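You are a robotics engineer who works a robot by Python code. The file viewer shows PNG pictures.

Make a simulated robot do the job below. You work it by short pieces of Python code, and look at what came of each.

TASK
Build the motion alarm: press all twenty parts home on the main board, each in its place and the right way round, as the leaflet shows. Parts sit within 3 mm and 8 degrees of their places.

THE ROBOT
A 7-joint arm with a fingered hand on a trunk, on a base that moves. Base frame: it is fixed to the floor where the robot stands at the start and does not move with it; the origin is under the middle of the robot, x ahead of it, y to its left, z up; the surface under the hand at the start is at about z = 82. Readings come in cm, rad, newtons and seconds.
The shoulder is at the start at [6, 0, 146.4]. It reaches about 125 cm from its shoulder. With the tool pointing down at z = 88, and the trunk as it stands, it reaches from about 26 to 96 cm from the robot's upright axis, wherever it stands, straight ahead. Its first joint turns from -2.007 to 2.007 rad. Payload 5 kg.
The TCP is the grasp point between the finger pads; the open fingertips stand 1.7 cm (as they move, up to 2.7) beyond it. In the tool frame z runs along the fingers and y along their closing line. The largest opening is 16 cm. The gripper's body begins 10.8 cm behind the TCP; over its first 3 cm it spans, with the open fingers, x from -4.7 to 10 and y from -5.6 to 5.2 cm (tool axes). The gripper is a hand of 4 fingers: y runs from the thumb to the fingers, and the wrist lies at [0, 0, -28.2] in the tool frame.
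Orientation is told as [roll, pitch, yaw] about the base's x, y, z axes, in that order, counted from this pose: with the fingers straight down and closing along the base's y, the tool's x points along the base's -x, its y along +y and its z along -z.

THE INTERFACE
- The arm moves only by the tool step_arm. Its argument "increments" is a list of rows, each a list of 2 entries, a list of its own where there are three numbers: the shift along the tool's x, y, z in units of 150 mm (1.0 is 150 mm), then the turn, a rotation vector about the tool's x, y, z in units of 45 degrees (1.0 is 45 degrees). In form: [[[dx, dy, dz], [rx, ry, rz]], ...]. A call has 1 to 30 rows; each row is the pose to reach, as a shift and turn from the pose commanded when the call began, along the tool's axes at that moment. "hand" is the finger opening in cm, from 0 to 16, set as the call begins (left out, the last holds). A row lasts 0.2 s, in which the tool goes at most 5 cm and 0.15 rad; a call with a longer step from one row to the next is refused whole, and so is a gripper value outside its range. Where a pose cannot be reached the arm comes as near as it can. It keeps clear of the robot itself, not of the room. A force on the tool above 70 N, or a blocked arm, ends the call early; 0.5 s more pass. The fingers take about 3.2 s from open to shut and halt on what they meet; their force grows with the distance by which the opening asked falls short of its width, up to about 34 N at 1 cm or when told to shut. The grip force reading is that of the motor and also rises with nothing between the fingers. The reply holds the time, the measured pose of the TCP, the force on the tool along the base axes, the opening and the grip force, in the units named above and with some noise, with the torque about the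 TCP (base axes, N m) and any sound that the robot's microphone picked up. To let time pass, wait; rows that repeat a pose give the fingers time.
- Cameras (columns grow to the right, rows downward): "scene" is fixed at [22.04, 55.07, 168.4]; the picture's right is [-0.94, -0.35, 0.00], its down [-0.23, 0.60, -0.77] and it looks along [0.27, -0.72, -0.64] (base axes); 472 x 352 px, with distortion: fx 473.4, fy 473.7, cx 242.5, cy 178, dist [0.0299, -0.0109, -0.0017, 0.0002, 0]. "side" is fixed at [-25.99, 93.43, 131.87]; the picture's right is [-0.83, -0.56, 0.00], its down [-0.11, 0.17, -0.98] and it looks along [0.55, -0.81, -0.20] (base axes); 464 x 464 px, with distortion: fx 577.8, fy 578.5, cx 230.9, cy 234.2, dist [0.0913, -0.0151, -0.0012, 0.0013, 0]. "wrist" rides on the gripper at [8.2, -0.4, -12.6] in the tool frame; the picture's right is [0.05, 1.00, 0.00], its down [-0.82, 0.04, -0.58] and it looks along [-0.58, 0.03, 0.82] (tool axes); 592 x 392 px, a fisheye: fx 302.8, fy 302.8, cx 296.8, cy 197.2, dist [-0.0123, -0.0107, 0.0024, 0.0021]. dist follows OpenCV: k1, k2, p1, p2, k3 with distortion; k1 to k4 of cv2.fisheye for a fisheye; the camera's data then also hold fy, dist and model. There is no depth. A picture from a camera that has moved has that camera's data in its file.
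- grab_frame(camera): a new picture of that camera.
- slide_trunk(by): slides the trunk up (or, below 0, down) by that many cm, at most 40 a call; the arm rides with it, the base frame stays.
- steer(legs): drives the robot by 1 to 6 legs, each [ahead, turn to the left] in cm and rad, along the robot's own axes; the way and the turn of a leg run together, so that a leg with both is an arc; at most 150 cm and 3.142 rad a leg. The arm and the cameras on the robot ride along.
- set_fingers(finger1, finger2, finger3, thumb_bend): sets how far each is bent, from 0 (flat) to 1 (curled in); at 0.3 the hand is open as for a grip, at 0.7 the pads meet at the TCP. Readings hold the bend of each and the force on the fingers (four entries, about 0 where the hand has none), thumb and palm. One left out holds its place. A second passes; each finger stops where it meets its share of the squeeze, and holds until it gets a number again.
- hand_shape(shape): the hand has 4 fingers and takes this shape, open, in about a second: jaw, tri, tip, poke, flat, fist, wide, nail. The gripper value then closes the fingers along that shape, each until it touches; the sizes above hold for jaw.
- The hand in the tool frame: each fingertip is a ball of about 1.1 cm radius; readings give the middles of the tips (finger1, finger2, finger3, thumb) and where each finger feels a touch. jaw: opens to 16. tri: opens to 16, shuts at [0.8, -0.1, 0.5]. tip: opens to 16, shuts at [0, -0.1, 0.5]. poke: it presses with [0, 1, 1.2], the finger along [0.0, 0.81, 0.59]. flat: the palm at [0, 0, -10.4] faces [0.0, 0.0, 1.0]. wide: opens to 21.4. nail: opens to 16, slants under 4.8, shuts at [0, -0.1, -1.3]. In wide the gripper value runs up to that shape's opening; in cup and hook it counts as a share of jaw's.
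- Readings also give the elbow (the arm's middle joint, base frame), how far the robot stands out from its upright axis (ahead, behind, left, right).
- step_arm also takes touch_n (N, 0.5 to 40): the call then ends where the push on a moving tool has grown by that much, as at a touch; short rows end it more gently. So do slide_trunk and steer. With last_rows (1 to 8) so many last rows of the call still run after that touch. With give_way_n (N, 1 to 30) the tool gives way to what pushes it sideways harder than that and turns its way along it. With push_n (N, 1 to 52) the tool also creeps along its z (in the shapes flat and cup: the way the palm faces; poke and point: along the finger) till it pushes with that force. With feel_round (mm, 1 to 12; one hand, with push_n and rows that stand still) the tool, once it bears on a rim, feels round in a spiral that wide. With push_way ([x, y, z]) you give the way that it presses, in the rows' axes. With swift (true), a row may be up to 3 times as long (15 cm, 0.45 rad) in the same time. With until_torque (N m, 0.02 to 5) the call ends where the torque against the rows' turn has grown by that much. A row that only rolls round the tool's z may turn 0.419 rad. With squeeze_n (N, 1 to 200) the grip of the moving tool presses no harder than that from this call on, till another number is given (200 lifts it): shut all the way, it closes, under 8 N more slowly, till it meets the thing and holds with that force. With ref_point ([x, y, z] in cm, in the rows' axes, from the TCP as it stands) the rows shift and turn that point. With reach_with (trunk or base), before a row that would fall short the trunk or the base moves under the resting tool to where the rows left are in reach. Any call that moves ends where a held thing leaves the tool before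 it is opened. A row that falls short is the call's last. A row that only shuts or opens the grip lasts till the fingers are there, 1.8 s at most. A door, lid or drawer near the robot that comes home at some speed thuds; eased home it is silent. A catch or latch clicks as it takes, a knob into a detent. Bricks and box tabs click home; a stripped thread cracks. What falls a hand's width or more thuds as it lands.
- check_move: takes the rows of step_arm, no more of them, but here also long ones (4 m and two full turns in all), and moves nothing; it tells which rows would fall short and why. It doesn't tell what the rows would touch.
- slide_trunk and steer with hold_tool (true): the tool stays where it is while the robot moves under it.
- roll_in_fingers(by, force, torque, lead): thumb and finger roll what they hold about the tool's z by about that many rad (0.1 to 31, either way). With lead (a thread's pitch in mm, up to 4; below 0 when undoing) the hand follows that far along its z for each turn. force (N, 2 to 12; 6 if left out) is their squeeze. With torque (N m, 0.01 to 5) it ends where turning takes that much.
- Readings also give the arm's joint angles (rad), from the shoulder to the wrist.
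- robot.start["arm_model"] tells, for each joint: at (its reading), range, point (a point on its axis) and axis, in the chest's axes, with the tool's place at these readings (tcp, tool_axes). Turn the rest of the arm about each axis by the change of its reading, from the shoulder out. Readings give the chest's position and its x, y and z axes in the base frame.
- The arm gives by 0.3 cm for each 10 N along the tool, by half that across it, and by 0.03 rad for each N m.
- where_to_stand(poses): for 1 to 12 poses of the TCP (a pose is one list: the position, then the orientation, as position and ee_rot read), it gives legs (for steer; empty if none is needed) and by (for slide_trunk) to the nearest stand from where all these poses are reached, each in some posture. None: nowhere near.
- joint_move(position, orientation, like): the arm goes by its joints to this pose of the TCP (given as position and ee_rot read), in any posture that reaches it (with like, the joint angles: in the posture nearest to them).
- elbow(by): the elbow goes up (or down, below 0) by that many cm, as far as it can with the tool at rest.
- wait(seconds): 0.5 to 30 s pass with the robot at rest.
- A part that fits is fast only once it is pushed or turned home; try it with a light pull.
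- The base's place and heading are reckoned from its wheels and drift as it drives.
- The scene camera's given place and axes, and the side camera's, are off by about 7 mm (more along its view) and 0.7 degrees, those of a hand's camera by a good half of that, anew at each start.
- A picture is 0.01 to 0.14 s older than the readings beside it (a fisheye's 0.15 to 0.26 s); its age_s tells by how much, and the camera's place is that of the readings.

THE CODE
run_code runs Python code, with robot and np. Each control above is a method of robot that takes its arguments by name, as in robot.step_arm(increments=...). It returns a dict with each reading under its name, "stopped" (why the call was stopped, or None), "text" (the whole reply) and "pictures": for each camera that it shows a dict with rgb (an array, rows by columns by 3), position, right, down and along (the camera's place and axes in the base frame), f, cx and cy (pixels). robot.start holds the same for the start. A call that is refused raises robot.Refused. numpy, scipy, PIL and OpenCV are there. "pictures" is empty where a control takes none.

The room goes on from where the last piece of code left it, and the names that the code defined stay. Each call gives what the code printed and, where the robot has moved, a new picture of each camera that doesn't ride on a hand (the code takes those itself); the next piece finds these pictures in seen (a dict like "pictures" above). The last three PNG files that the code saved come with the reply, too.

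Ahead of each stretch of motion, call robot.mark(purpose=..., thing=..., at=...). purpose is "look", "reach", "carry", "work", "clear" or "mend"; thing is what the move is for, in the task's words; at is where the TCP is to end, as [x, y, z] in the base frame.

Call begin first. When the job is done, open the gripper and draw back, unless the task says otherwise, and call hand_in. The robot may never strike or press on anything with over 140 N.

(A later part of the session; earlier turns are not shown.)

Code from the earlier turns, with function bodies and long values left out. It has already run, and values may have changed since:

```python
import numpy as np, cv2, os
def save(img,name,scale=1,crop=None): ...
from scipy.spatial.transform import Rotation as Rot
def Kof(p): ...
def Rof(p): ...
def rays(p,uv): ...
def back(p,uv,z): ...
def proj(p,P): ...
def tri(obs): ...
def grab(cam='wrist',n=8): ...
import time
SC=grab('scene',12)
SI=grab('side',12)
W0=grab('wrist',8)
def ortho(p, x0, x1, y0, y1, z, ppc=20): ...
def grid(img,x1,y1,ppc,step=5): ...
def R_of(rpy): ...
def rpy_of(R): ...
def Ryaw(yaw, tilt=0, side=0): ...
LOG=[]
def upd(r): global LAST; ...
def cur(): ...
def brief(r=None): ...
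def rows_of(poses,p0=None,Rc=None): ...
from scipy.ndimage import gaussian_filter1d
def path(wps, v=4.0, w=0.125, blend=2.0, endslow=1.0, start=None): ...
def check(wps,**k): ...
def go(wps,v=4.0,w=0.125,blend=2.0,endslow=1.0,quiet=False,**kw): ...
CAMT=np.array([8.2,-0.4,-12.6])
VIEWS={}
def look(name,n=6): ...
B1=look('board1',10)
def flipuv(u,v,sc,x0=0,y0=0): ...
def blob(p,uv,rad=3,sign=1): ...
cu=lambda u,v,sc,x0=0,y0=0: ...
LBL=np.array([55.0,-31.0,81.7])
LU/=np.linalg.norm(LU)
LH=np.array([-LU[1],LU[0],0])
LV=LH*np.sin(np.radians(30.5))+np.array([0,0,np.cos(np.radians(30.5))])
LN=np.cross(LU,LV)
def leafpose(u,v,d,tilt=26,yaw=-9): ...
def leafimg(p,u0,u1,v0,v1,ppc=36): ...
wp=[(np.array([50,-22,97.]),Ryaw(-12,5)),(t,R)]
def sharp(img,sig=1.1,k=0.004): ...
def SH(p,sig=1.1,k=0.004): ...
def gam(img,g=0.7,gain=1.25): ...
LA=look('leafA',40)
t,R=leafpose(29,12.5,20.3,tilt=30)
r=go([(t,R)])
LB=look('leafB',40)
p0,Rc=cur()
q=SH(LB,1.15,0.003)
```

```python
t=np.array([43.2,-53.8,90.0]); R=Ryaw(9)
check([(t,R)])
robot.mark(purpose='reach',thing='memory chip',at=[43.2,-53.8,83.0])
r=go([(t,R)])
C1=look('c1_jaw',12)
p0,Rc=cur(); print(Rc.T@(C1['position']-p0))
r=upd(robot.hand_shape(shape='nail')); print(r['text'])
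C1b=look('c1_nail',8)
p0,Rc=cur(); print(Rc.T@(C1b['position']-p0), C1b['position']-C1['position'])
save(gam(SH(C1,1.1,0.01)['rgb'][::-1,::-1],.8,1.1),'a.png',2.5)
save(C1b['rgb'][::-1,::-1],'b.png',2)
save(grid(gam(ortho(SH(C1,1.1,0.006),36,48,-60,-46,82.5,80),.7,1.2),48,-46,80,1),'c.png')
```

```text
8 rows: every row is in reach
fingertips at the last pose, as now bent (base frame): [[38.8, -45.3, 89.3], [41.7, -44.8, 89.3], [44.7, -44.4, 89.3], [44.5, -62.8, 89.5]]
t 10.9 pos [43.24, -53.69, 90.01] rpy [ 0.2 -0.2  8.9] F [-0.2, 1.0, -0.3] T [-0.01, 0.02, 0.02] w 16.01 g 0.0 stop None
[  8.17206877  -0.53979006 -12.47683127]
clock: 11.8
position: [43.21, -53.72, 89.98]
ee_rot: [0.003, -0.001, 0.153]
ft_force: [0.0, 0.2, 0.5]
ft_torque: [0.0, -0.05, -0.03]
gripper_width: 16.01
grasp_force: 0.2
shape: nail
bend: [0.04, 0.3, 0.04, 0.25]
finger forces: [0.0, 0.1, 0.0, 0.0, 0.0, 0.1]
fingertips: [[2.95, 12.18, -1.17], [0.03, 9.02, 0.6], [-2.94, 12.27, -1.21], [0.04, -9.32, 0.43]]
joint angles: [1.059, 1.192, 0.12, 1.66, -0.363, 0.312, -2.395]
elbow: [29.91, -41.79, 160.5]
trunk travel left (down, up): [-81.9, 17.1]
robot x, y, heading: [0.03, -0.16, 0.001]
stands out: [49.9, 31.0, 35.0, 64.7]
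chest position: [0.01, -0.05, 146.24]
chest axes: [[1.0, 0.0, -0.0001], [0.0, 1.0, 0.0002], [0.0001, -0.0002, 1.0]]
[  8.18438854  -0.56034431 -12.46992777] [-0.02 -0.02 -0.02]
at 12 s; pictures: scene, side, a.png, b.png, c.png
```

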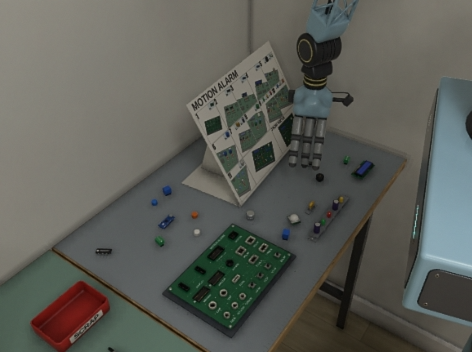

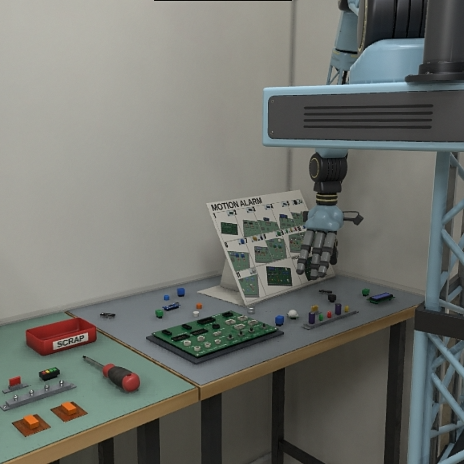

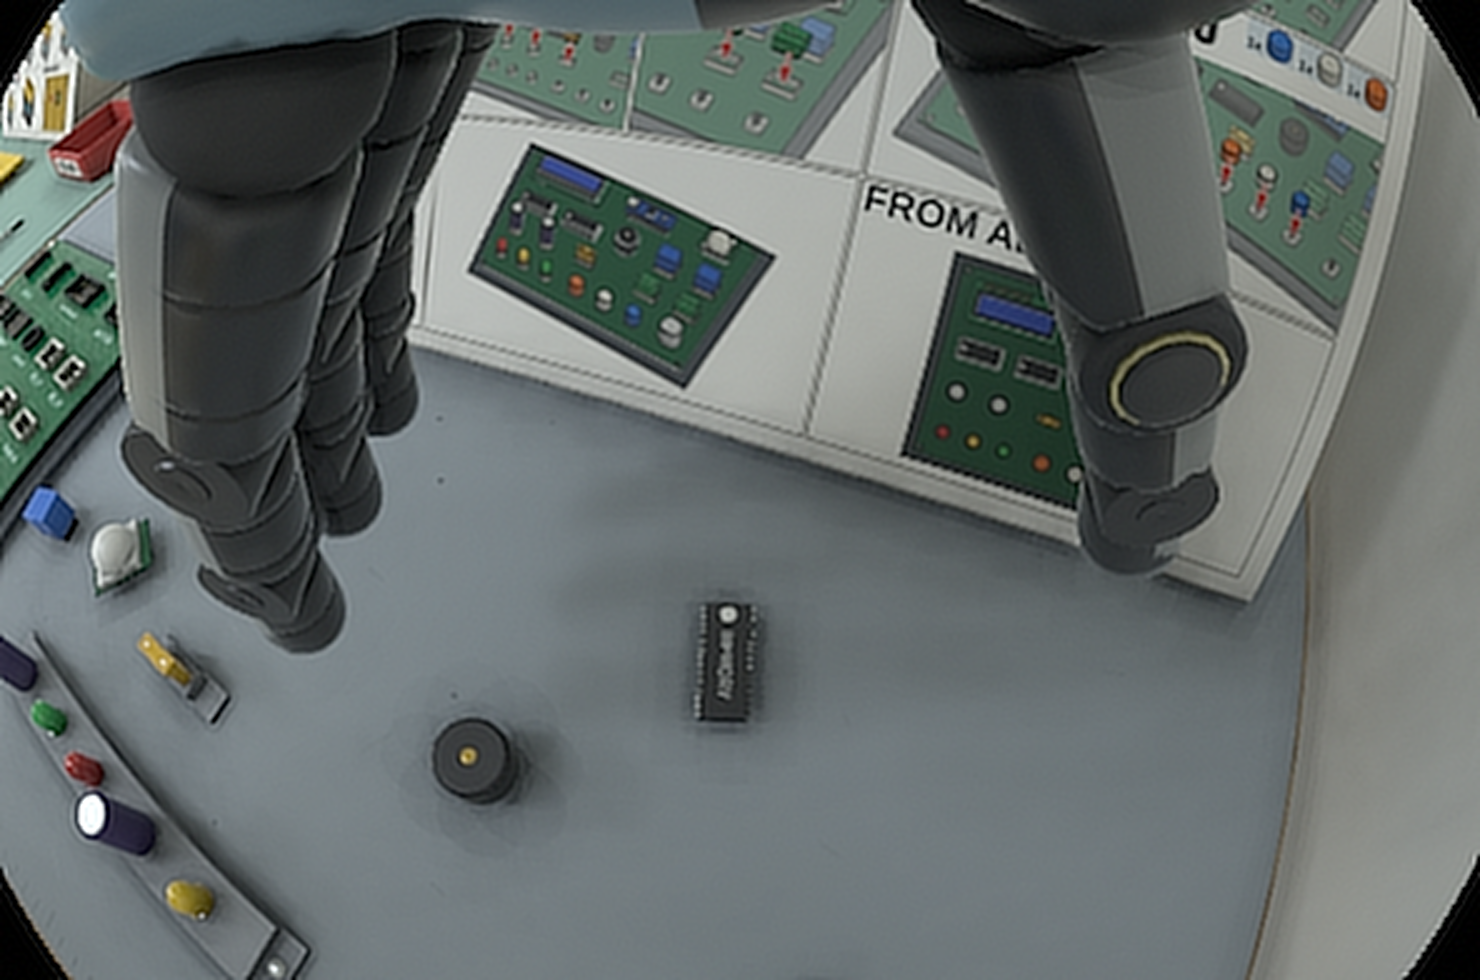

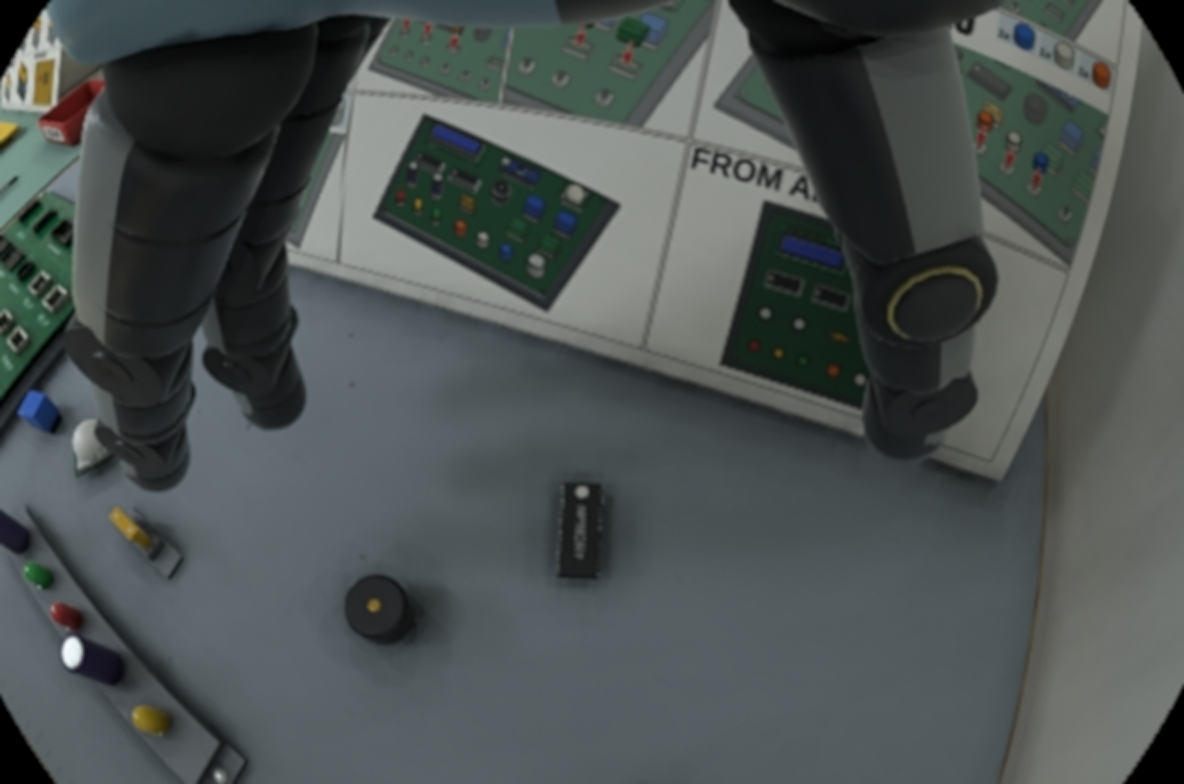

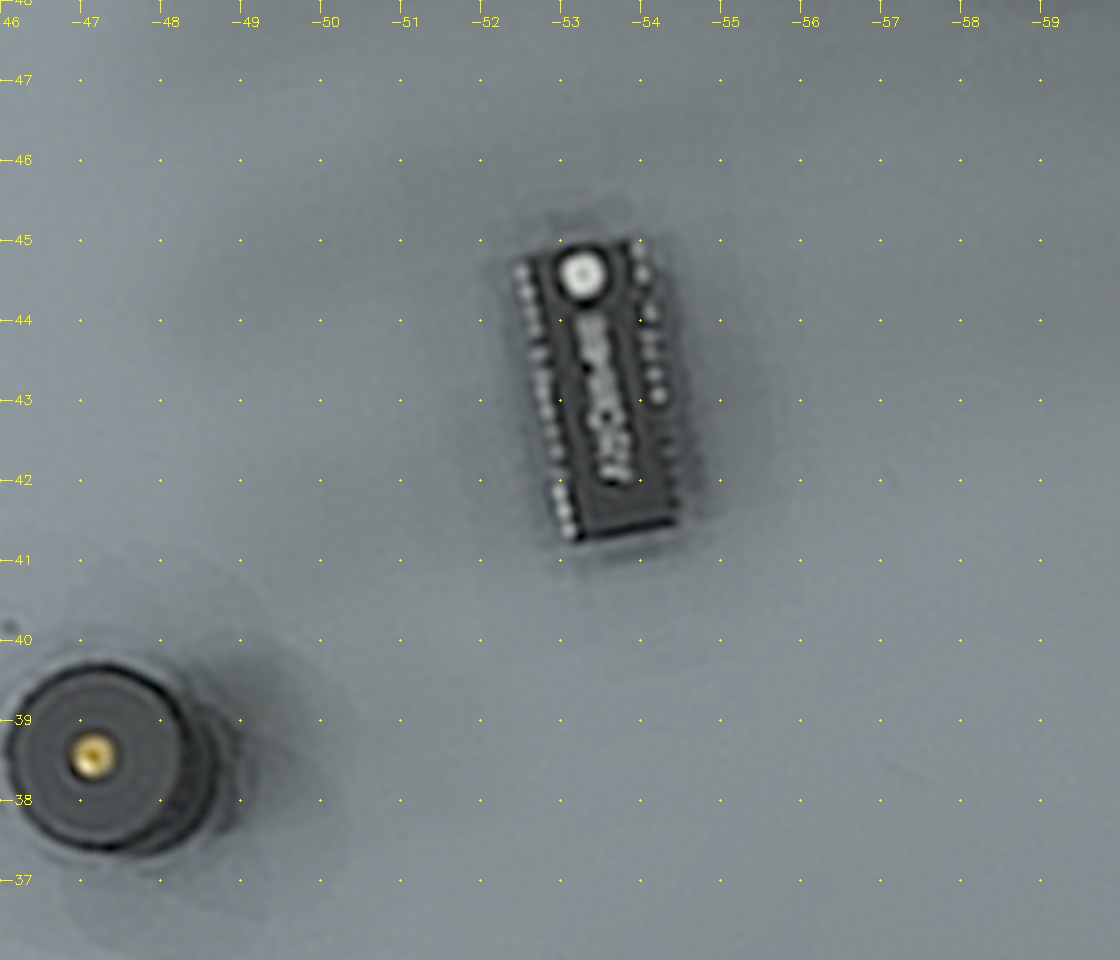

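```python
from scipy.optimize import least_squares
# given camera pose -> corrected pose by hand-eye parameters h (shift in camera axes, small rotation)
HE=np.zeros(6)
def cal(p,h=None):
    h=HE if h is None else h
    q=dict(p); R=Rof(p); q['position']=p['position']+h[:3]@R
    R2=Rot.from_rotvec(h[3:6]).as_matrix()@R; q['right'],q['down'],q['along']=R2; return q
def planeimg(p,O,U,V,n,ppc,img=None):
    a=(np.arange(n)-(n-1)/2)/ppc; A,Bb=np.meshgrid(a,a); P=O+A.reshape(-1,1)*U+Bb.reshape(-1,1)*V
    uv=proj(p,P).reshape(n,n,2).astype(np.float32)
    return cv2.remap(p['rgb'].astype(np.float32) if img is None else img,uv[...,0],uv[...,1],cv2.INTER_CUBIC),uv
def match(pa,pb,O,U,V,size=2.4,search=0.8,ppc=20,ga=None,gb=None):
    n=int(size*ppc)|1; m=n+2*int(search*ppc)
    A,_=planeimg(pa,O,U,V,n,ppc,ga); Bm,_=planeimg(pb,O,U,V,m,ppc,gb)
    if A.ndim==3: A=A.mean(2);Bm=Bm.mean(2)
    c=cv2.matchTemplate(Bm,A,cv2.TM_CCOEFF_NORMED); _,mx,_,(x,y)=cv2.minMaxLoc(c)
    if min(x,y)==0 or max(x,y)==c.shape[0]-1: return None,0
    H=np.array([[c[y,x+1]-2*mx+c[y,x-1],(c[y+1,x+1]+c[y-1,x-1]-c[y+1,x-1]-c[y-1,x+1])/4],[0,c[y+1,x]-2*mx+c[y-1,x]]]);H[1,0]=H[0,1]
    ev=np.linalg.eigvalsh(-H)
    if ev[0]<0.15*ev[1]: return None,0
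    d=-np.linalg.solve(H,[(c[y,x+1]-c[y,x-1])/2,(c[y+1,x]-c[y-1,x])/2])
    s_=(np.array([x,y])+d-(m-n)/2)/ppc
    return O+s_[0]*U+s_[1]*V,mx
jawmask=np.zeros((392,592),np.uint8)
for poly in ([(40,0),(510,0),(510,30),(425,230),(425,440),(390,530),(350,660),(270,660),(190,600),(110,460),(105,150),(40,90)],[(500,0),(1280,0),(1200,40),(1260,350),(1230,520),(1170,585),(1080,580),(1055,330),(900,45),(500,45)]):
    cv2.fillPoly(jawmask,[np.array([flipuv(u,v,2.5) for u,v in poly]).round().astype(np.int32)],1)
yy,xx=np.mgrid[:392,:592]; border=((np.hypot(xx-296.8,yy-197.2)>300)|(xx<3)|(yy<3)|(xx>588)|(yy>388)).astype(np.uint8)
jawmask|=border
def free(p,O,U,V,size,mask):
    _,uv=planeimg(p,O,U,V,9,8/size)
    if uv.min()<0 or uv[...,0].max()>591 or uv[...,1].max()>391: return False
    return not mask[uv[...,1].astype(int),uv[...,0].astype(int)].any()
TR=[]
LVs=['leafA','leafB','c1_jaw','board1']
G={k:VIEWS[k]['rgb'].mean(2).astype(np.float32) for k in LVs}
for u in np.arange(1.5,42,1.5):
    for v in np.arange(1,30,1.5):
        O=LBL+u*LU+v*LV; vs=[k for k in LVs if free(VIEWS[k],O,LU,LV,3.0,jawmask)]
        if len(vs)<2: continue
        vs.sort(key=lambda k:np.linalg.norm(VIEWS[k]['position']-O)); a=vs[0]
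        if planeimg(VIEWS[a],O,LU,LV,41,20,G[a])[0].std()<6: continue
        ob={a:proj(VIEWS[a],O)[0]}
        for b in vs[1:]:
            X,c=match(VIEWS[a],VIEWS[b],O,LU,LV,ga=G[a],gb=G[b])
            if c>0.9: ob[b]=proj(VIEWS[b],X)[0]
        if len(ob)>1: TR.append((O,ob))
print(len(TR),{k:sum(k in o for _,o in TR) for k in LVs})
def triv(views,obs_list):
    n=len(obs_list); A=np.zeros((n,3,3)); b=np.zeros((n,3)); idx={}
    for k,p in views.items():
        ii=[i for i,o in enumerate(obs_list) if k in o]
        if not ii: continue
        uv=np.array([obs_list[i][k] for i in ii]); d=rays(p,uv); idx[k]=(ii,uv)
        M=np.eye(3)-d[:,:,None]*d[:,None,:]; A[ii]+=M; b[ii]+=M@p['position']
    X=np.linalg.solve(A,b[...,None])[...,0]
    return X,{k:proj(views[k],X[ii])-uv for k,(ii,uv) in idx.items()}
obl=[o for _,o in TR]
def res(h,pr=True):
    X,e=triv({k:cal(VIEWS[k],h) for k in LVs},obl)
    return np.r_[np.concatenate([v.ravel() for v in e.values()])/0.2,h[:3]/0.4,h[3:]/0.007]
print('rms0',np.sqrt(np.mean(res(np.zeros(6))[:-6]**2))*.2)
sol=least_squares(res,np.zeros(6),loss='soft_l1',x_scale=[1,1,1,.02,.02,.02]); h=sol.x
print(h.round(4),'rms',np.sqrt(np.mean(res(h)[:-6]**2))*.2,'sd',np.sqrt(np.diag(np.linalg.inv(sol.jac.T@sol.jac))).round(4))
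X,e=triv({k:cal(VIEWS[k],h) for k in LVs},obl)
for k in e: print(k,e[k].mean(0).round(2),e[k].std(0).round(2))
```

```text
95 {'leafA': 70, 'leafB': 87, 'c1_jaw': 39, 'board1': 0}
rms0 0.5906375333039108
[-0.1293 -0.6409 -0.256  -0.0402 -0.0109  0.0044] rms 0.10407197792636756 sd [4.034e-01 2.117e-01 1.460e-01 1.400e-03 1.100e-03 2.000e-04]
leafA [-0.    0.01] [0.07 0.11]
leafB [ 0.01 -0.  ] [0.08 0.11]
c1_jaw [ 0.01 -0.02] [0.11 0.16]
at 12 s; pictures: none, as the robot has not moved
```

```python
def shift(a,b,box):
    x0,y0,x1,y1=box; A=a['rgb'].mean(2)[y0:y1,x0:x1].astype(np.float32); B_=b['rgb'].mean(2)[y0:y1,x0:x1].astype(np.float32)
    M=np.eye(2,3,dtype=np.float32); cv2.findTransformECC(A,B_,M,cv2.MOTION_TRANSLATION,(3,100,1e-6),None,1); return M[:,2]
for box in [(275,95,330,160),(380,60,430,110),(280,230,400,340),(200,290,260,330)]:
    c=np.array([[(box[0]+box[2])/2,(box[1]+box[3])/2]])
    X=back(C1,c,82.5 if box[1]<200 else 86); print(box,shift(C1,C1b,box),(proj(C1b,X)-c).round(2))
print(Rot.from_matrix(Rof(C1b).T@Rof(C1)).as_rotvec())
def res2(x):
    h=x[:6]; d=x[6:].reshape(-1,6)
    X,e=triv({k:cal(VIEWS[k],h+d[i]) for i,k in enumerate(LVs[:3])},obl)
    return np.r_[np.concatenate([v.ravel() for v in e.values()])/0.12,h[:3]/0.3,h[3:]/0.006,(d[:,:3]/0.06).ravel(),(d[:,3:]/0.002).ravel()]
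sol=least_squares(res2,np.zeros(24),loss='soft_l1',x_scale=[1,1,1,.02,.02,.02]*4); print(sol.x.reshape(-1,6).round(4)); print(np.sqrt(np.mean(res2(sol.x)[:-24]**2))*.12)
for k,p in VIEWS.items():
    p0,Rc=p['tcp']; print(k,(Rc.T@(p['position']-p0)).round(2),Rot.from_matrix((Rof(p)@Rc).T@(Rof(W0)@W0['tcp'][1])).as_rotvec().round(4))
# forward kinematics from joint readings
AM=robot.start['arm_model']
def fk(rd):
    T=np.eye(4)
    for i in range(7):
        a=np.array(AM['axis'][i]);a/=np.linalg.norm(a);pt=np.array(AM['point'][i]);Rj=Rot.from_rotvec(a*(rd['joint angles'][i]-AM['at'][i])).as_matrix()
        M=np.eye(4);M[:3,:3]=Rj;M[:3,3]=pt-Rj@pt;T=T@M
    Cc=np.array(rd['chest axes']).T
    return Cc@(T[:3,:3]@np.array(AM['tcp'])+T[:3,3])+np.array(rd['chest position']),Cc@T[:3,:3]@np.array(AM['tool_axes']).T
for rd in [robot.start]+LOG:
    p,R=fk(rd); print((p-np.array(rd['position'])).round(2),Rot.from_matrix(R@R_of(rd['ee_rot']).T).as_rotvec().round(4),rd['chest position'])
```

```text
(275, 95, 330, 160) [ 0.19197886 -0.1522039 ] [[0.42 0.73]]
(380, 60, 430, 110) [ 0.2976767  -0.33641803] [[0.43 0.69]]
(280, 230, 400, 340) [0.29322222 0.07677888] [[0.4  0.65]]
(200, 290, 260, 330) [0.031383   0.18089084] [[0.38 0.62]]
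[-0.000694    0.00093694 -0.0005682 ]
[[ 0.0415 -0.154  -0.0655 -0.0016  0.0021 -0.0016]
 [ 0.0004  0.0134 -0.0551  0.0007  0.0006  0.0014]
 [ 0.0872  0.0049  0.0366 -0.0008 -0.0004 -0.    ]
 [-0.0808 -0.0254  0.0068 -0.      0.     -0.0016]]
0.051120575961548176
start [  8.37  -0.43 -12.53] [0. 0. 0.]
board1 [  8.27  -0.52 -12.35] [ 0.0005 -0.003  -0.0011]
leafA [  8.3   -0.36 -12.32] [-0.     -0.0016  0.0008]
leafB [  8.34  -0.5  -12.52] [ 0.002  -0.004  -0.0013]
c1_jaw [  8.17  -0.54 -12.48] [ 0.0027 -0.0022 -0.0014]
c1_nail [  8.18  -0.56 -12.47] [ 0.0022 -0.0031 -0.0029]
[-0.15 -0.06 -0.12] [-0.0009  0.0016  0.0014] [-0.1, 0.01, 146.31]
[-0.1   0.01 -0.07] [0.0009 0.0007 0.0019] [0.01, 0.08, 146.41]
[ 0.03 -0.01 -0.15] [ 0.0003 -0.0012 -0.0004] [0.02, -0.07, 146.2]
[-0.16 -0.1  -0.13] [-0.0015  0.0006 -0.0003] [-0.0, -0.09, 146.2]
[ 0.09 -0.09 -0.1 ] [-0.0015 -0.0006  0.0026] [-0.02, -0.08, 146.24]
[ 0.01 -0.11 -0.08] [-0.0008 -0.001   0.0038] [0.01, -0.05, 146.24]
at 12 s; pictures: none, as the robot has not moved
```

```python
# given camera mount in the tool frame (mean of the views)
def mount():
    ts=[p['tcp'][1].T@(p['position']-p['tcp'][0]) for p in VIEWS.values()]
    Rs=Rot.from_matrix([Rof(p)@p['tcp'][1] for p in VIEWS.values()]).mean().as_matrix()
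    return np.mean(ts,0),Rs
MT,MR=mount(); print(MT,MR)
def toolcam(p,t=None,R=None):
    q=dict(p); q['position']=MT if t is None else t; q['right'],q['down'],q['along']=MR if R is None else R; return q
def sphere_outline(p,c,r,n=60):
    d=c-p['position'];L=np.linalg.norm(d);d/=L;a=np.cross(d,[0.3,0.2,1]);a/=np.linalg.norm(a);b=np.cross(d,a)
    th=np.arcsin(r/L);ph=np.linspace(0,2*np.pi,n)
    return proj(p,p['position']+np.cos(th)*d+np.sin(th)*(np.outer(np.cos(ph),a)+np.outer(np.sin(ph),b)))
def zoom(p,c,half=(40,40),sc=8,polys=(),g=True,flip=True):
    W_,H_=int(2*half[0]*sc),int(2*half[1]*sc); s_=-1 if flip else 1
    u=c[0]+s_*(np.arange(W_)-W_/2)/sc; v=c[1]+s_*(np.arange(H_)-H_/2)/sc; U,V=np.meshgrid(u,v)
    im=cv2.remap(p['rgb'].astype(np.float32),U.astype(np.float32),V.astype(np.float32),cv2.INTER_LANCZOS4).clip(0,255)
    im=np.ascontiguousarray((gam(im,.7,1.15) if g else im).astype(np.uint8))
    cols=[(255,60,60),(255,255,0),(0,255,255),(255,0,255)]
    for i,pl in enumerate(polys):
        col=cols[0]
        if isinstance(pl,tuple): pl,ci=pl; col=cols[ci]
        pp=((np.array(pl)-c)*s_*sc+[W_/2,H_/2])
        if len(pp)==1: cv2.drawMarker(im,tuple(pp[0].round().astype(int).tolist()),col,cv2.MARKER_CROSS,14,1)
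        else: cv2.polylines(im,[(pp*16).round().astype(np.int32)],False,col,1,cv2.LINE_AA,4)
    return im
tc=toolcam(SH(LA,1.1,0.006))
tips=np.array([[3,9.02,.6],[0,9.02,.6],[-3,9.02,.6],[0,-9.1,.38]])
tc2=toolcam(SH(C1,1.1,0.01))
ims=[zoom(tc2,proj(tc2,c)[0],(36,36),9,[sphere_outline(tc2,c,1.1) for c in tips]) for c in tips]
save(np.vstack([np.hstack(ims[:2]),np.hstack(ims[2:])]),'a.png')
```

```text
[  8.27174976  -0.48449321 -12.44334199] [[ 5.24587590e-02  9.98622784e-01  7.83579925e-04]
 [-8.15253131e-01  4.32792783e-02 -5.77485269e-01]
 [-5.76723860e-01  2.96553446e-02  8.16400729e-01]]
at 12 s; pictures: a.png
```

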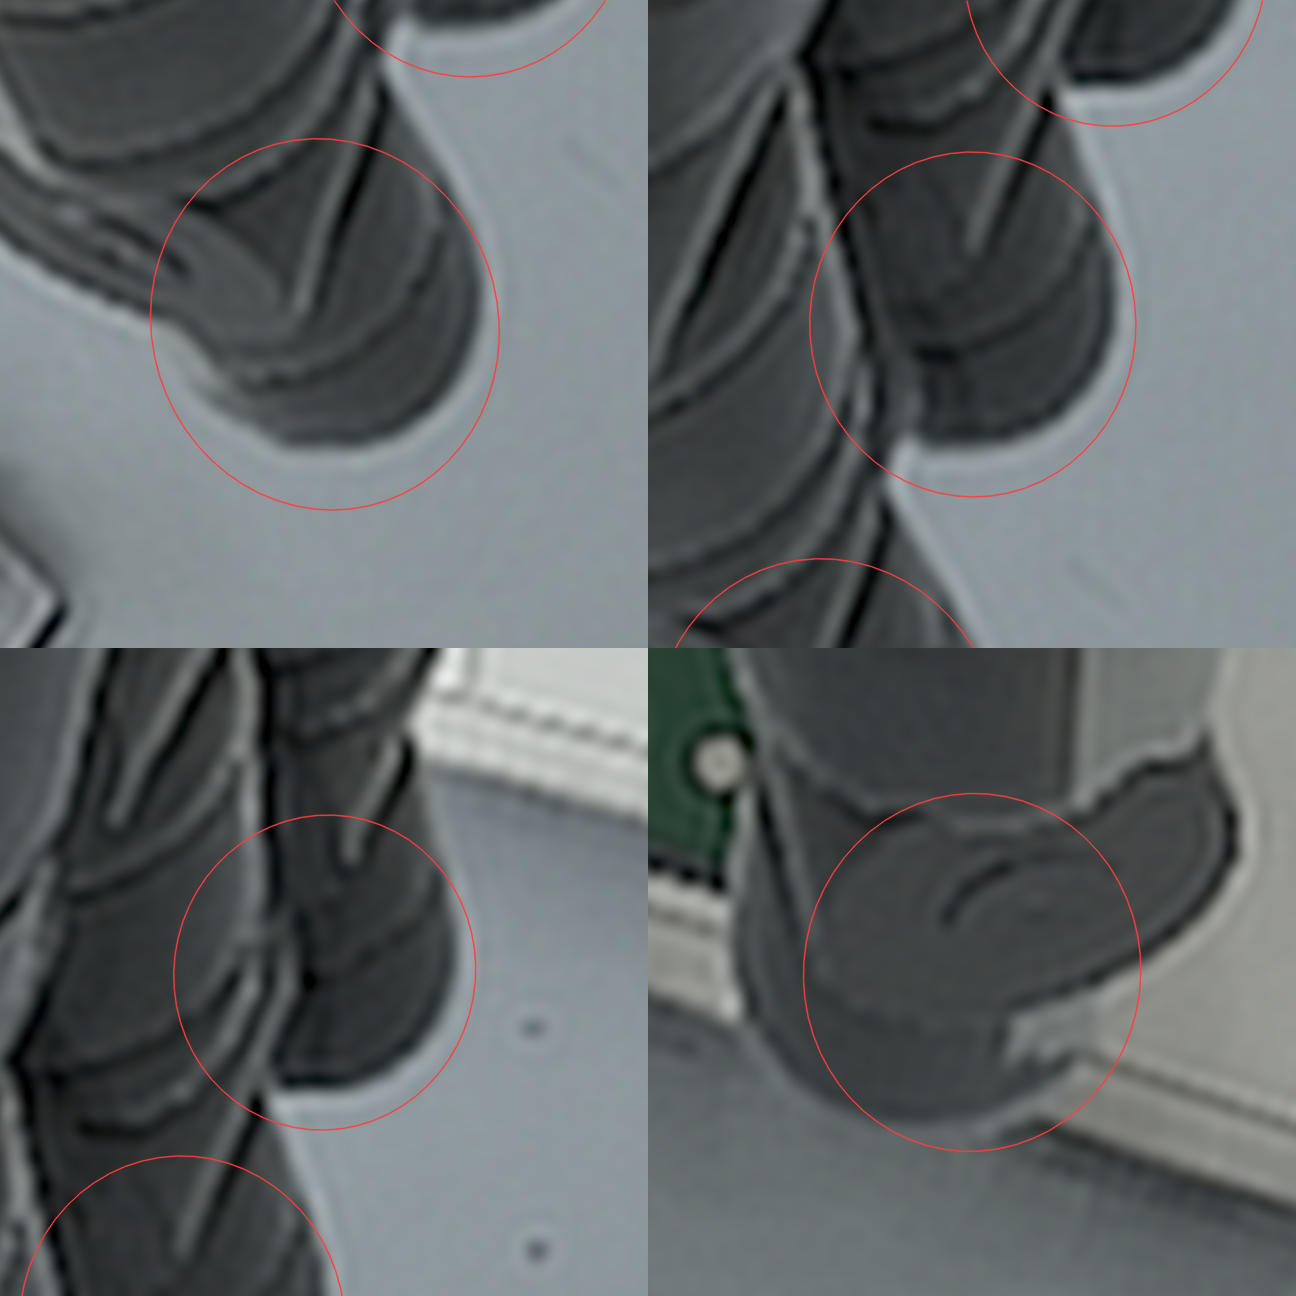

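```python
def edgepts(p,c0,r0,angs):
    g=p['rgb'].mean(2).astype(np.float32); out=[]
    for a in np.radians(angs):
        d=np.array([-np.cos(a),-np.sin(a)]); rr=np.arange(r0-7,r0+7,0.1); P=c0+rr[:,None]*d
        v=cv2.remap(g,P[:,0].astype(np.float32)[None],P[:,1].astype(np.float32)[None],cv2.INTER_CUBIC)[0]
        k=np.argmax(gaussian_filter1d(v,5,order=1)); out.append(P[k])
    return np.array(out)
tcr=toolcam(C1); FE=[]
for c,angs,r0 in zip(tips,[np.arange(-10,105,10),np.arange(-10,105,10),np.arange(-10,105,10),np.arange(95,185,10)],[18,17,15.5,20]):
    c0=proj(tcr,c)[0]+[3.5,4]; E=edgepts(C1,c0,r0,angs); FE.append(E)
def resf(x):
    q=cal(tcr,x[:6]); o=[]
    for i,(c,E) in enumerate(zip(tips,FE)):
        d=rays(q,E); v=c-q['position']; o.append(np.linalg.norm(v-(d@v)[:,None]*d,axis=1)-x[6+(i==3)])
    return np.r_[np.concatenate(o)/0.03,x[:3]/0.3,x[3:6]/0.005,(x[6:]-1.1)/0.2]
sol=least_squares(resf,np.r_[np.zeros(6),1.05,1.15],x_scale=[1,1,1,.02,.02,.02,1,1]); print(sol.x.round(4),np.std(resf(sol.x)[:-8])*.03)
HE=sol.x[:6].copy()
q=cal(C1)
ends=np.array([proj(C1,[44.87,-53.24,82.5])[0],proj(C1,[41.38,-53.82,82.5])[0]])
for z in(82.3,82.5,82.8): print(z,back(q,ends,z).round(2),back(q,ends,z).mean(0).round(2))
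dot=proj(C1,[44.58,-53.27,82.5])[0]
for nm,pp in(('SC',SC),('SI',SI)): print(nm,proj(pp,[44.58+.3,-53.27-2,82.0]))
c=back(q,ends,82.5).mean(0)
t=np.array([c[0],c[1]+0.1,85.8]); R=Ryaw(9.5)
r=go([(t,R)],v=0.5,hand=2.7); print(r['text'])
C2=look('c1_hover',8)
save(zoom(SH(C2,1.1,0.01),np.array([296,196]),(150,110),4.5),'a.png')
```

```text
[-0.1787 -0.1978 -0.3514 -0.0016  0.002  -0.0028  1.0219  1.2221] 0.013442719798765549
82.3 [[ 44.7  -53.49  82.3 ]
 [ 41.15 -54.07  82.3 ]] [ 42.92 -53.78  82.3 ]
82.5 [[ 44.6  -53.51  82.5 ]
 [ 41.08 -54.08  82.5 ]] [ 42.84 -53.8   82.5 ]
82.8 [[ 44.46 -53.55  82.8 ]
 [ 40.99 -54.11  82.8 ]] [ 42.72 -53.83  82.8 ]
SC [[301.95408656 163.18100953]]
SI [[318.28807791 288.36274656]]
t 14.5 pos [42.65, -53.79, 85.79] rpy [-0.3 -0.3  9.5] F [0.0, -0.2, -0.3] T [0.0, 0.01, -0.01] w 3.06 g 4.0 stop None
clock: 14.5
position: [42.65, -53.79, 85.79]
ee_rot: [-0.006, -0.005, 0.165]
ft_force: [0.0, -0.2, -0.3]
ft_torque: [0.0, 0.01, -0.01]
gripper_width: 3.06
grasp_force: 4.0
shape: nail
bend: [0.02, 0.68, 0.02, 0.51]
finger forces: [0.0, 0.0, 0.0, 0.0, 0.0, 0.0]
fingertips: [[3.02, 12.51, -1.49], [0.07, 2.4, -1.24], [-3.04, 12.46, -1.49], [0.11, -2.95, -1.45]]
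joint angles: [1.052, 1.265, 0.105, 1.618, -0.382, 0.272, -2.388]
elbow: [30.39, -42.46, 156.91]
joints allow a turn about the tool's z of: [6.283, -1.222]
trunk travel left (down, up): [-81.9, 17.1]
robot x, y, heading: [0.03, -0.16, 0.001]
stands out: [49.3, 31.0, 35.0, 63.2]
chest position: [-0.01, -0.05, 146.24]
chest axes: [[1.0, 0.0, 0.0], [0.0, 1.0, 0.0002], [0.0, -0.0002, 1.0]]
at 15 s; pictures: scene, side, a.png
```

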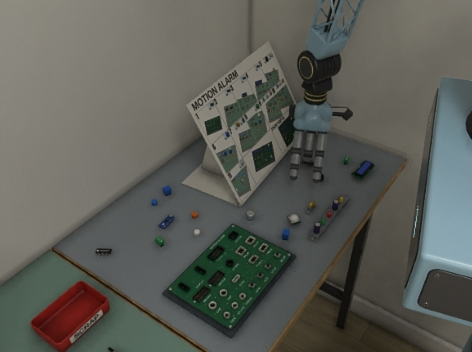

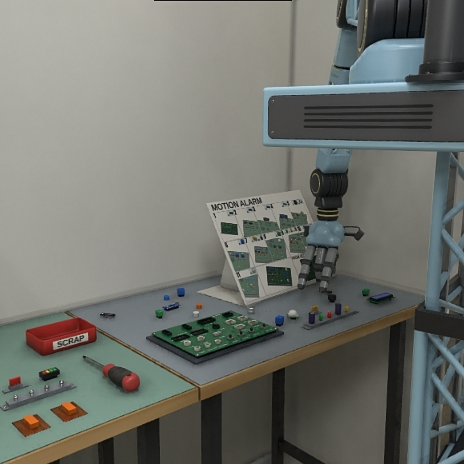

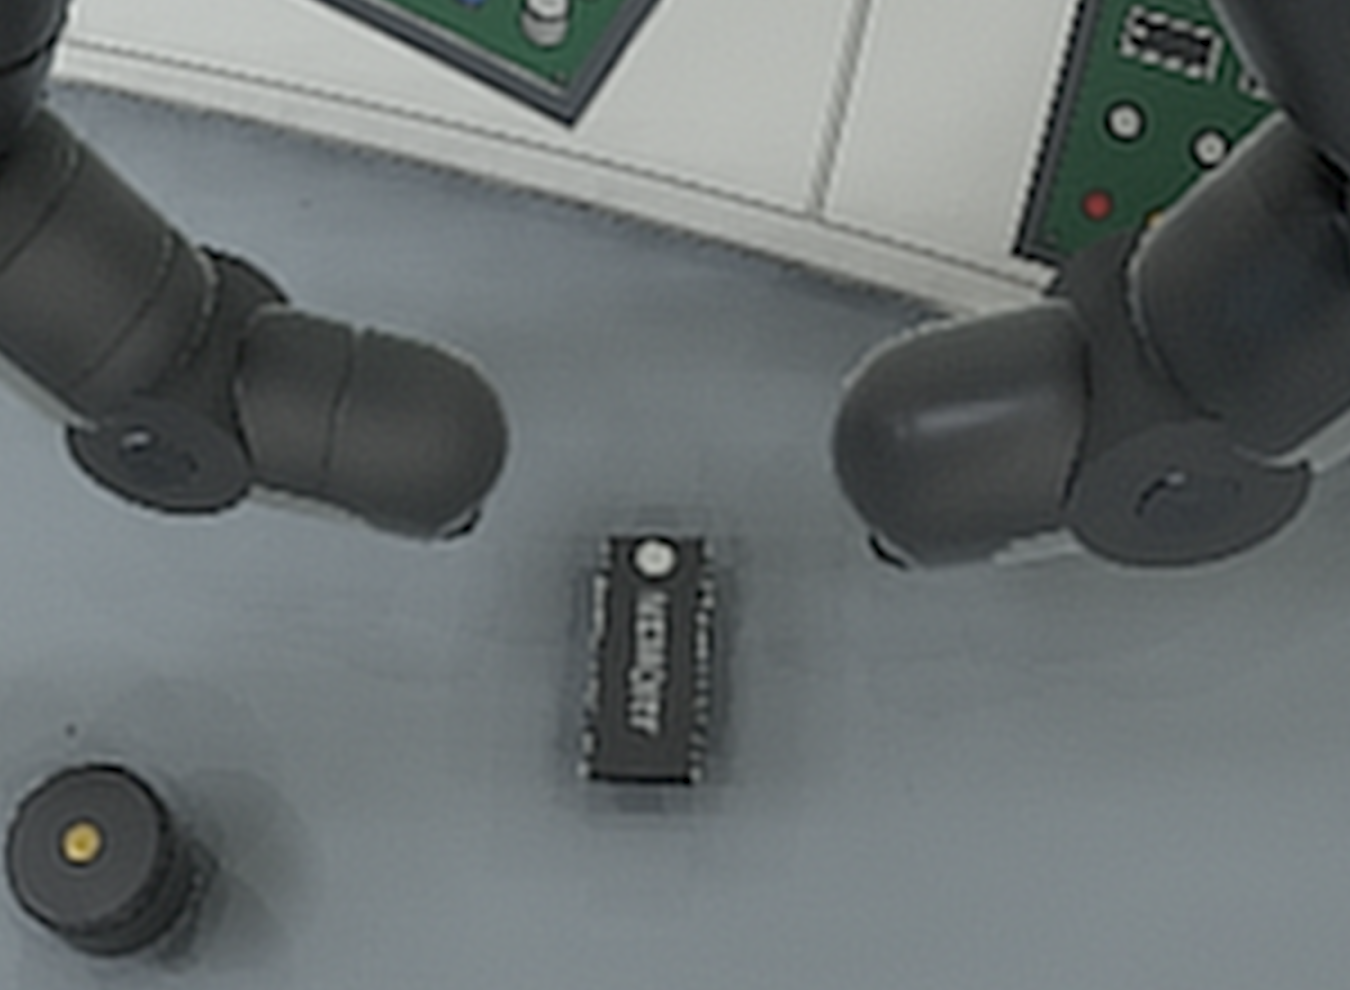

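```python
c2=np.array([80,-3,82.3])
ims=[]
for p,X in((LA,c2),(B1,c2),(LB,c2)):
    print(proj(cal(p),X))
a=zoom(SH(LA,1.15,0.003),np.array(flipuv(105,620,2.5)),(18,18),18)
b=zoom(SH(B1,1.15,0.006),np.array(flipuv(512,40,2.5)),(18,18),18)
SI2=grab('side',30); SC2=grab('scene',30)
c=zoom(SH(SI2,.7,0.01),np.array([107.3,314.5]),(12,12),27,flip=False)
d=zoom(SH(SC2,.7,0.01),np.array([103.3,251]),(12,12),27,flip=False)
save(np.vstack([np.hstack([a,b]),np.hstack([c,d])]),'a.png')
save(zoom(SH(LA,1.15,0.003),np.array(flipuv(160,750,2.5)),(45,45),14),'b.png')
C2=look('c1_hover',24)
save(zoom(SH(C2,1.15,0.003),np.array([296,180]),(65,45),10),'c.png')
d1=blob(C1,proj(C1,[44.58,-53.27,82.5])[0],6); d2=blob(C2,(296-(654-675)/4.5,196-(557-495)/4.5),7)
print(tri([(cal(C1),d1),(cal(C2),d2)]))
for a_,b_ in(((441,480),None),((454,694),(72,728)),((551,422),(305,203))):
    if b_: print(tri([(cal(C1),blob(C1,flipuv(*a_,2.5),2,-1)),(cal(C2),blob(C2,(296-(b_[0]-675)/4.5,196-(b_[1]-495)/4.5),2,-1))]))
```

```text
[[552.81697421 144.75831598]]
[[396.48077399 377.21814365]]
[[591.94547703 182.83375279]]
(array([ 44.58648932, -53.4706745 ,  81.85844107]), [0.01, 0.01])
(array([ 40.11278413, -45.7594322 ,  81.35749911]), [0.05, 0.05])
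(array([ 53.59228041, -44.06595081,  79.12539864]), [0.21, 0.21])
at 15 s; pictures: a.png, b.png, c.png
```

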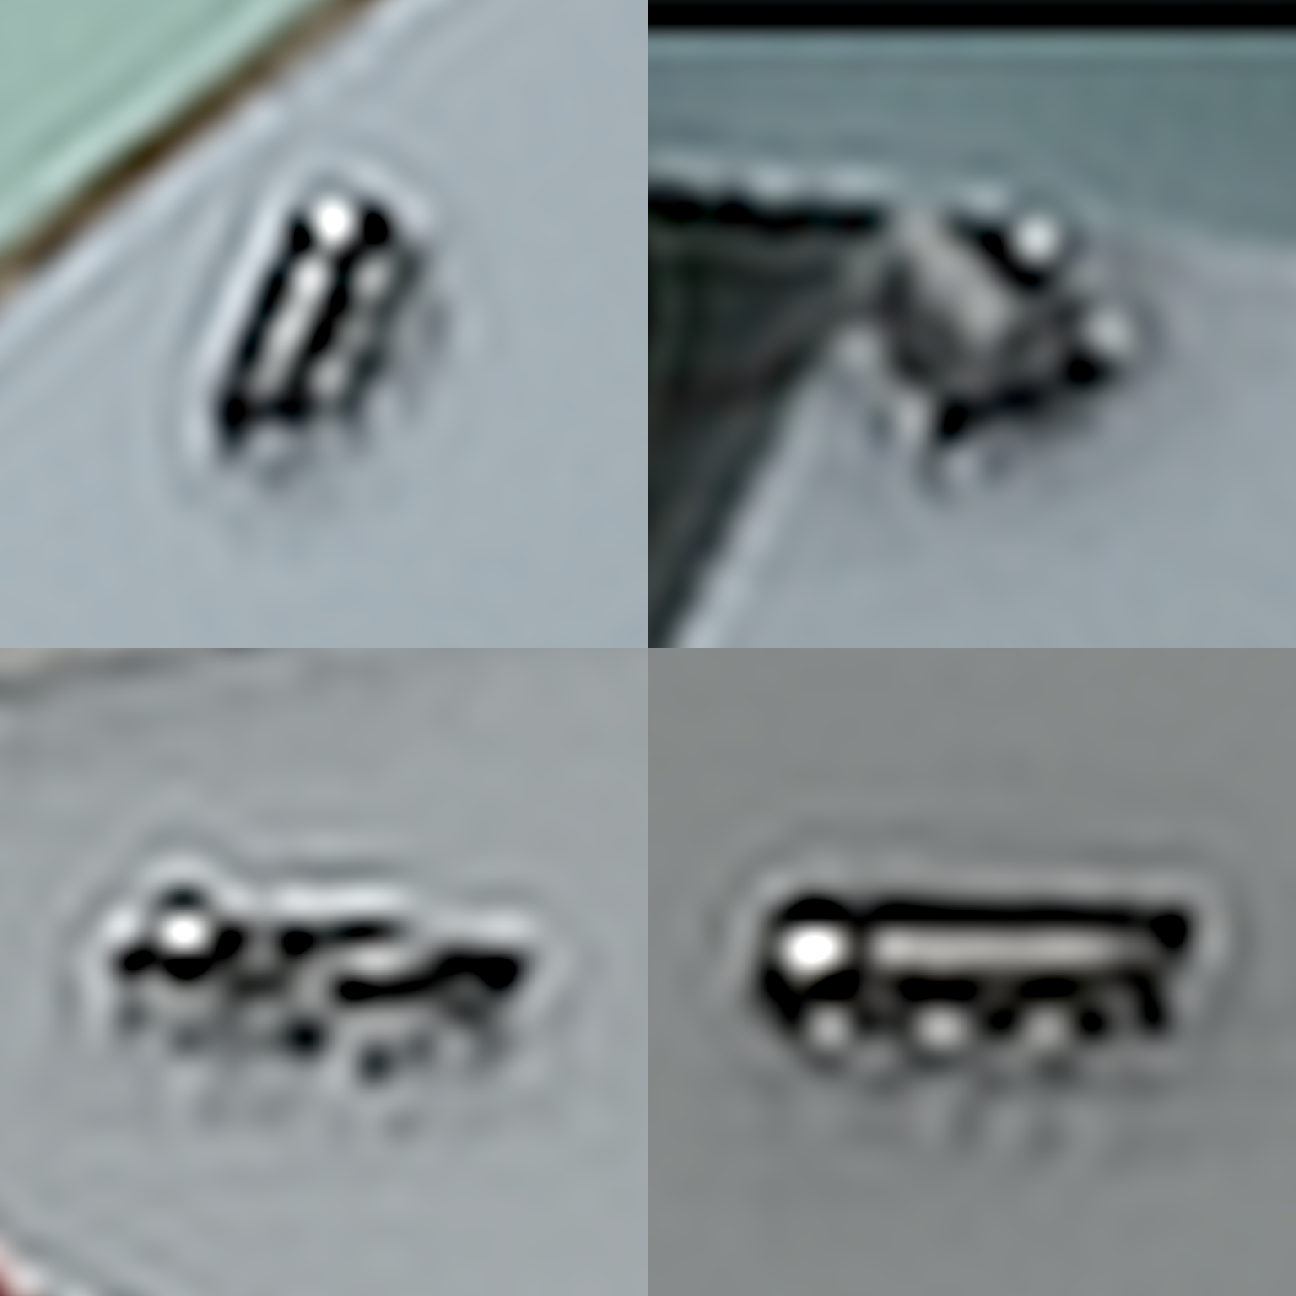

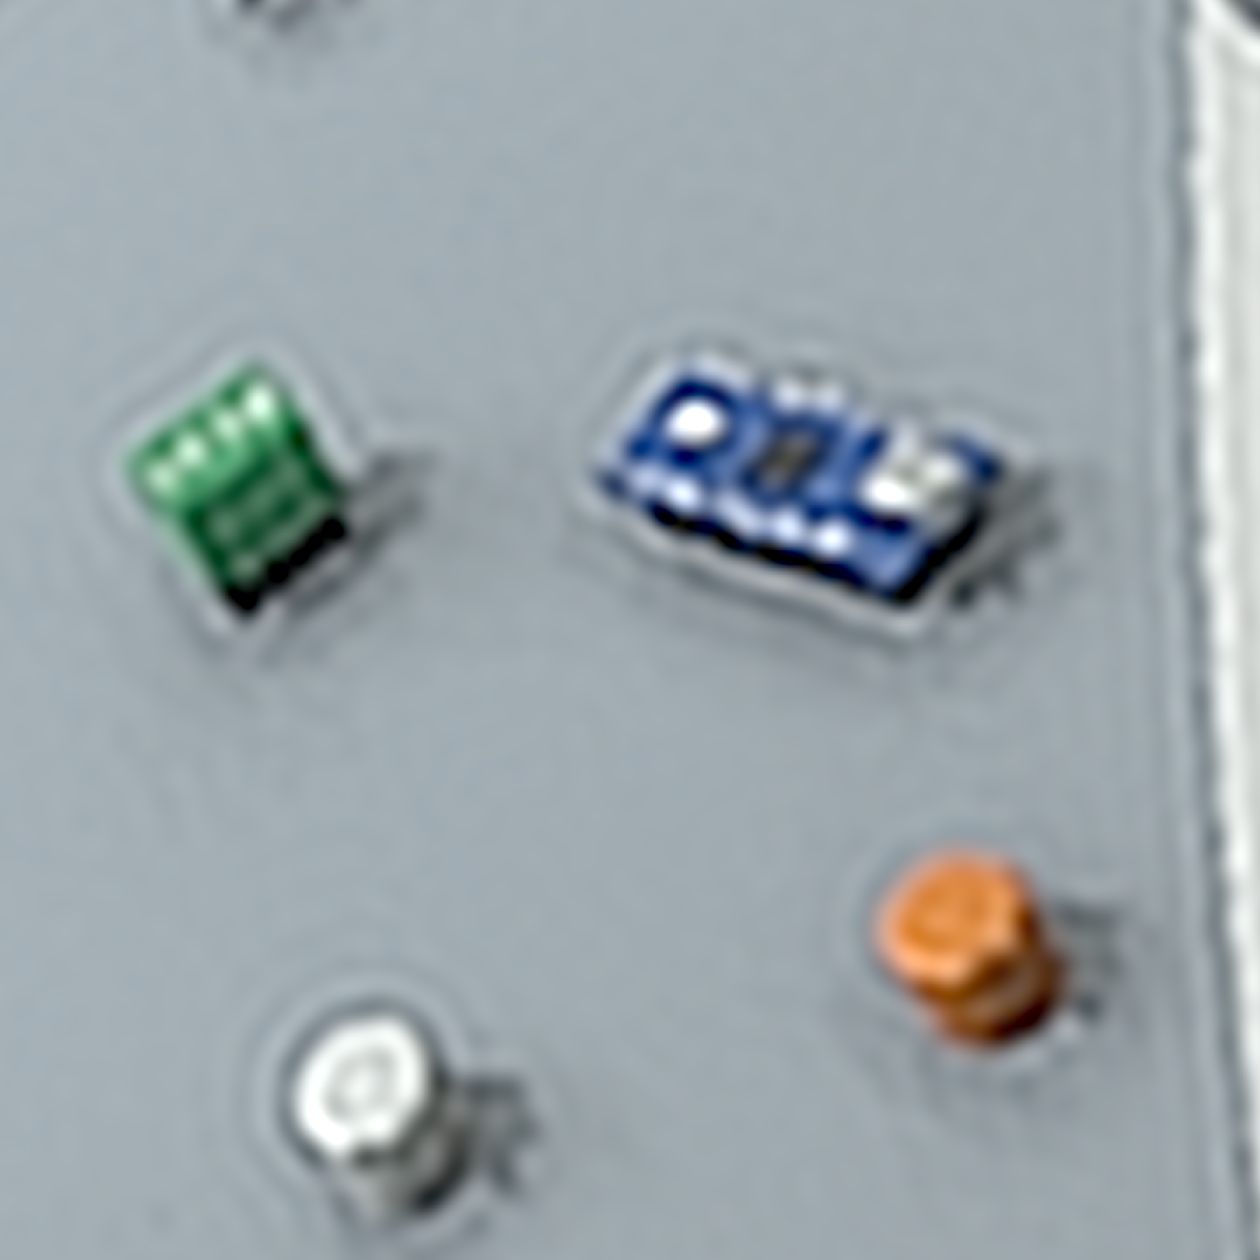

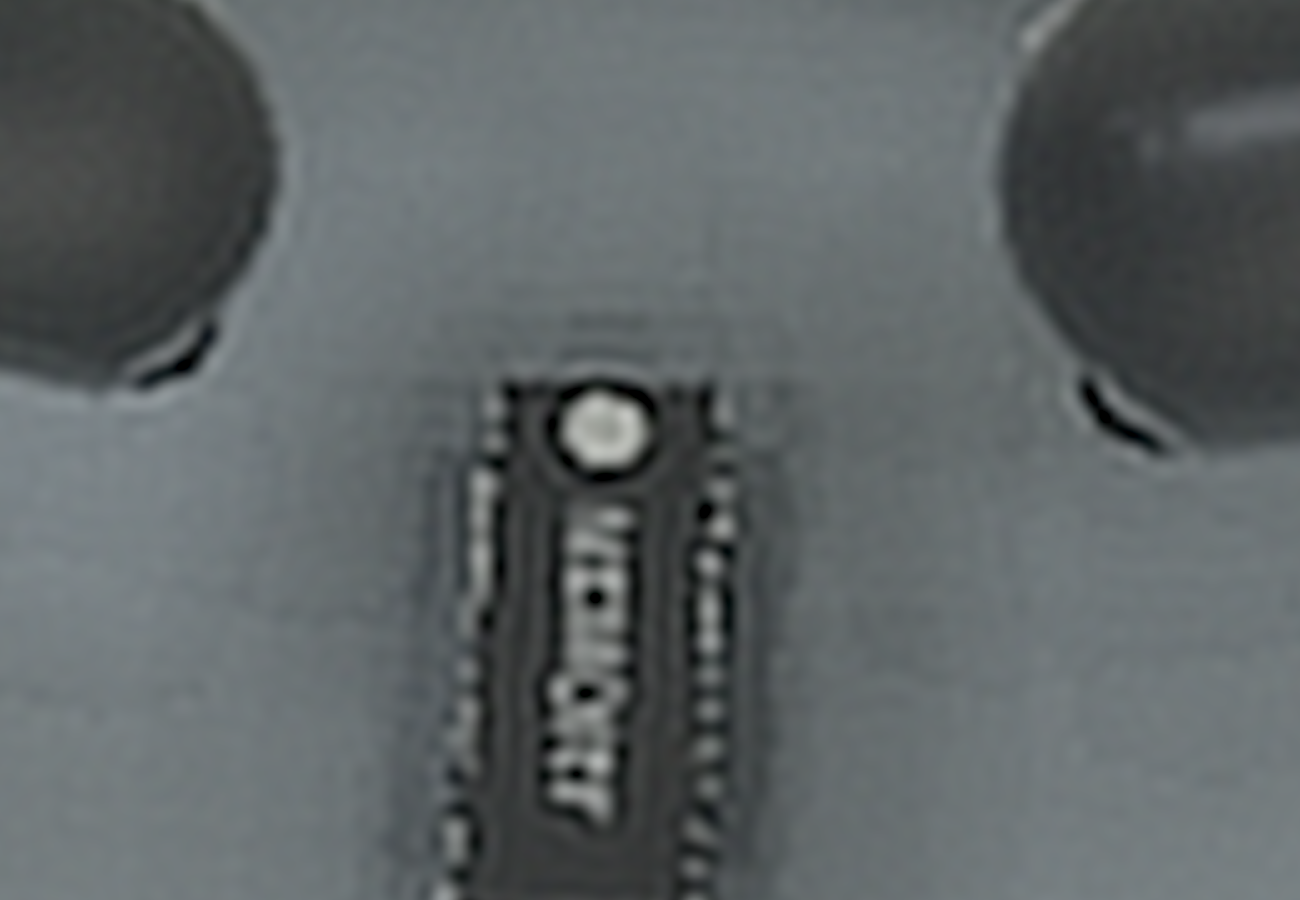

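```python
r=upd(robot.hand_shape(shape='tip')); brief(); print(r['fingertips'])
def XY(p,uv,z): return back(cal(p),uv,z)
zu=lambda u,v,c,half,sc:(c[0]-(u-half[0]*sc)/sc,c[1]-(v-half[1]*sc)/sc)
e2=[zu(657,537,(296,196),(150,110),4.5),zu(642,775,(296,196),(150,110),4.5)]
for z in(82.0,82.3,82.6): E=XY(C2,e2,z); print(z,E.mean(0).round(2),np.linalg.norm(E[0]-E[1]).round(2),np.degrees(np.arctan2(*(E[0]-E[1])[1::-1])))
c=XY(C2,e2,82.3).mean(0); R=Ryaw(9.5)
t=np.array([c[0],c[1],85.2])-R@np.array([0,0.0,0])
r=go([(t,R)],v=0.06,hand=2.8); print(r['fingertips'])
C3=look('c1_hover2',8)
save(zoom(SH(C3,1.1,0.01),np.array([296,196]),(150,110),4.5),'a.png')
save((seen['side']['rgb']*1.2).clip(0,255),'b.png',8,(270,200,400,330))
```

```text
t 15.4 pos [42.66, -53.78, 85.79] rpy [-0.3 -0.3  9.5] F [0.0, 0.0, -0.2] T [0.0, 0.02, 0.0] w 15.74 g 0.0 stop None
[[2.88, 12.27, -1.15], [0.01, 8.54, 0.78], [-2.96, 12.22, -1.17], [-0.01, -9.16, 0.49]]
82.0 [ 43.03 -53.74  82.  ] 3.71 9.449527052549396
82.3 [ 42.87 -53.77  82.3 ] 3.64 9.449527052549428
82.6 [ 42.71 -53.81  82.6 ] 3.57 9.44952705254948
t 21.3 pos [42.95, -53.73, 85.19] rpy [0.2 0.3 9.8] F [-0.1, 0.1, 0.8] T [-0.01, -0.04, -0.02] w 2.91 g 0.1 stop None
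[[2.94, 12.46, -1.46], [0.02, 2.41, 0.61], [-2.99, 12.55, -1.51], [0.03, -2.69, 0.41]]
at 21 s; pictures: scene, side, a.png, b.png
```

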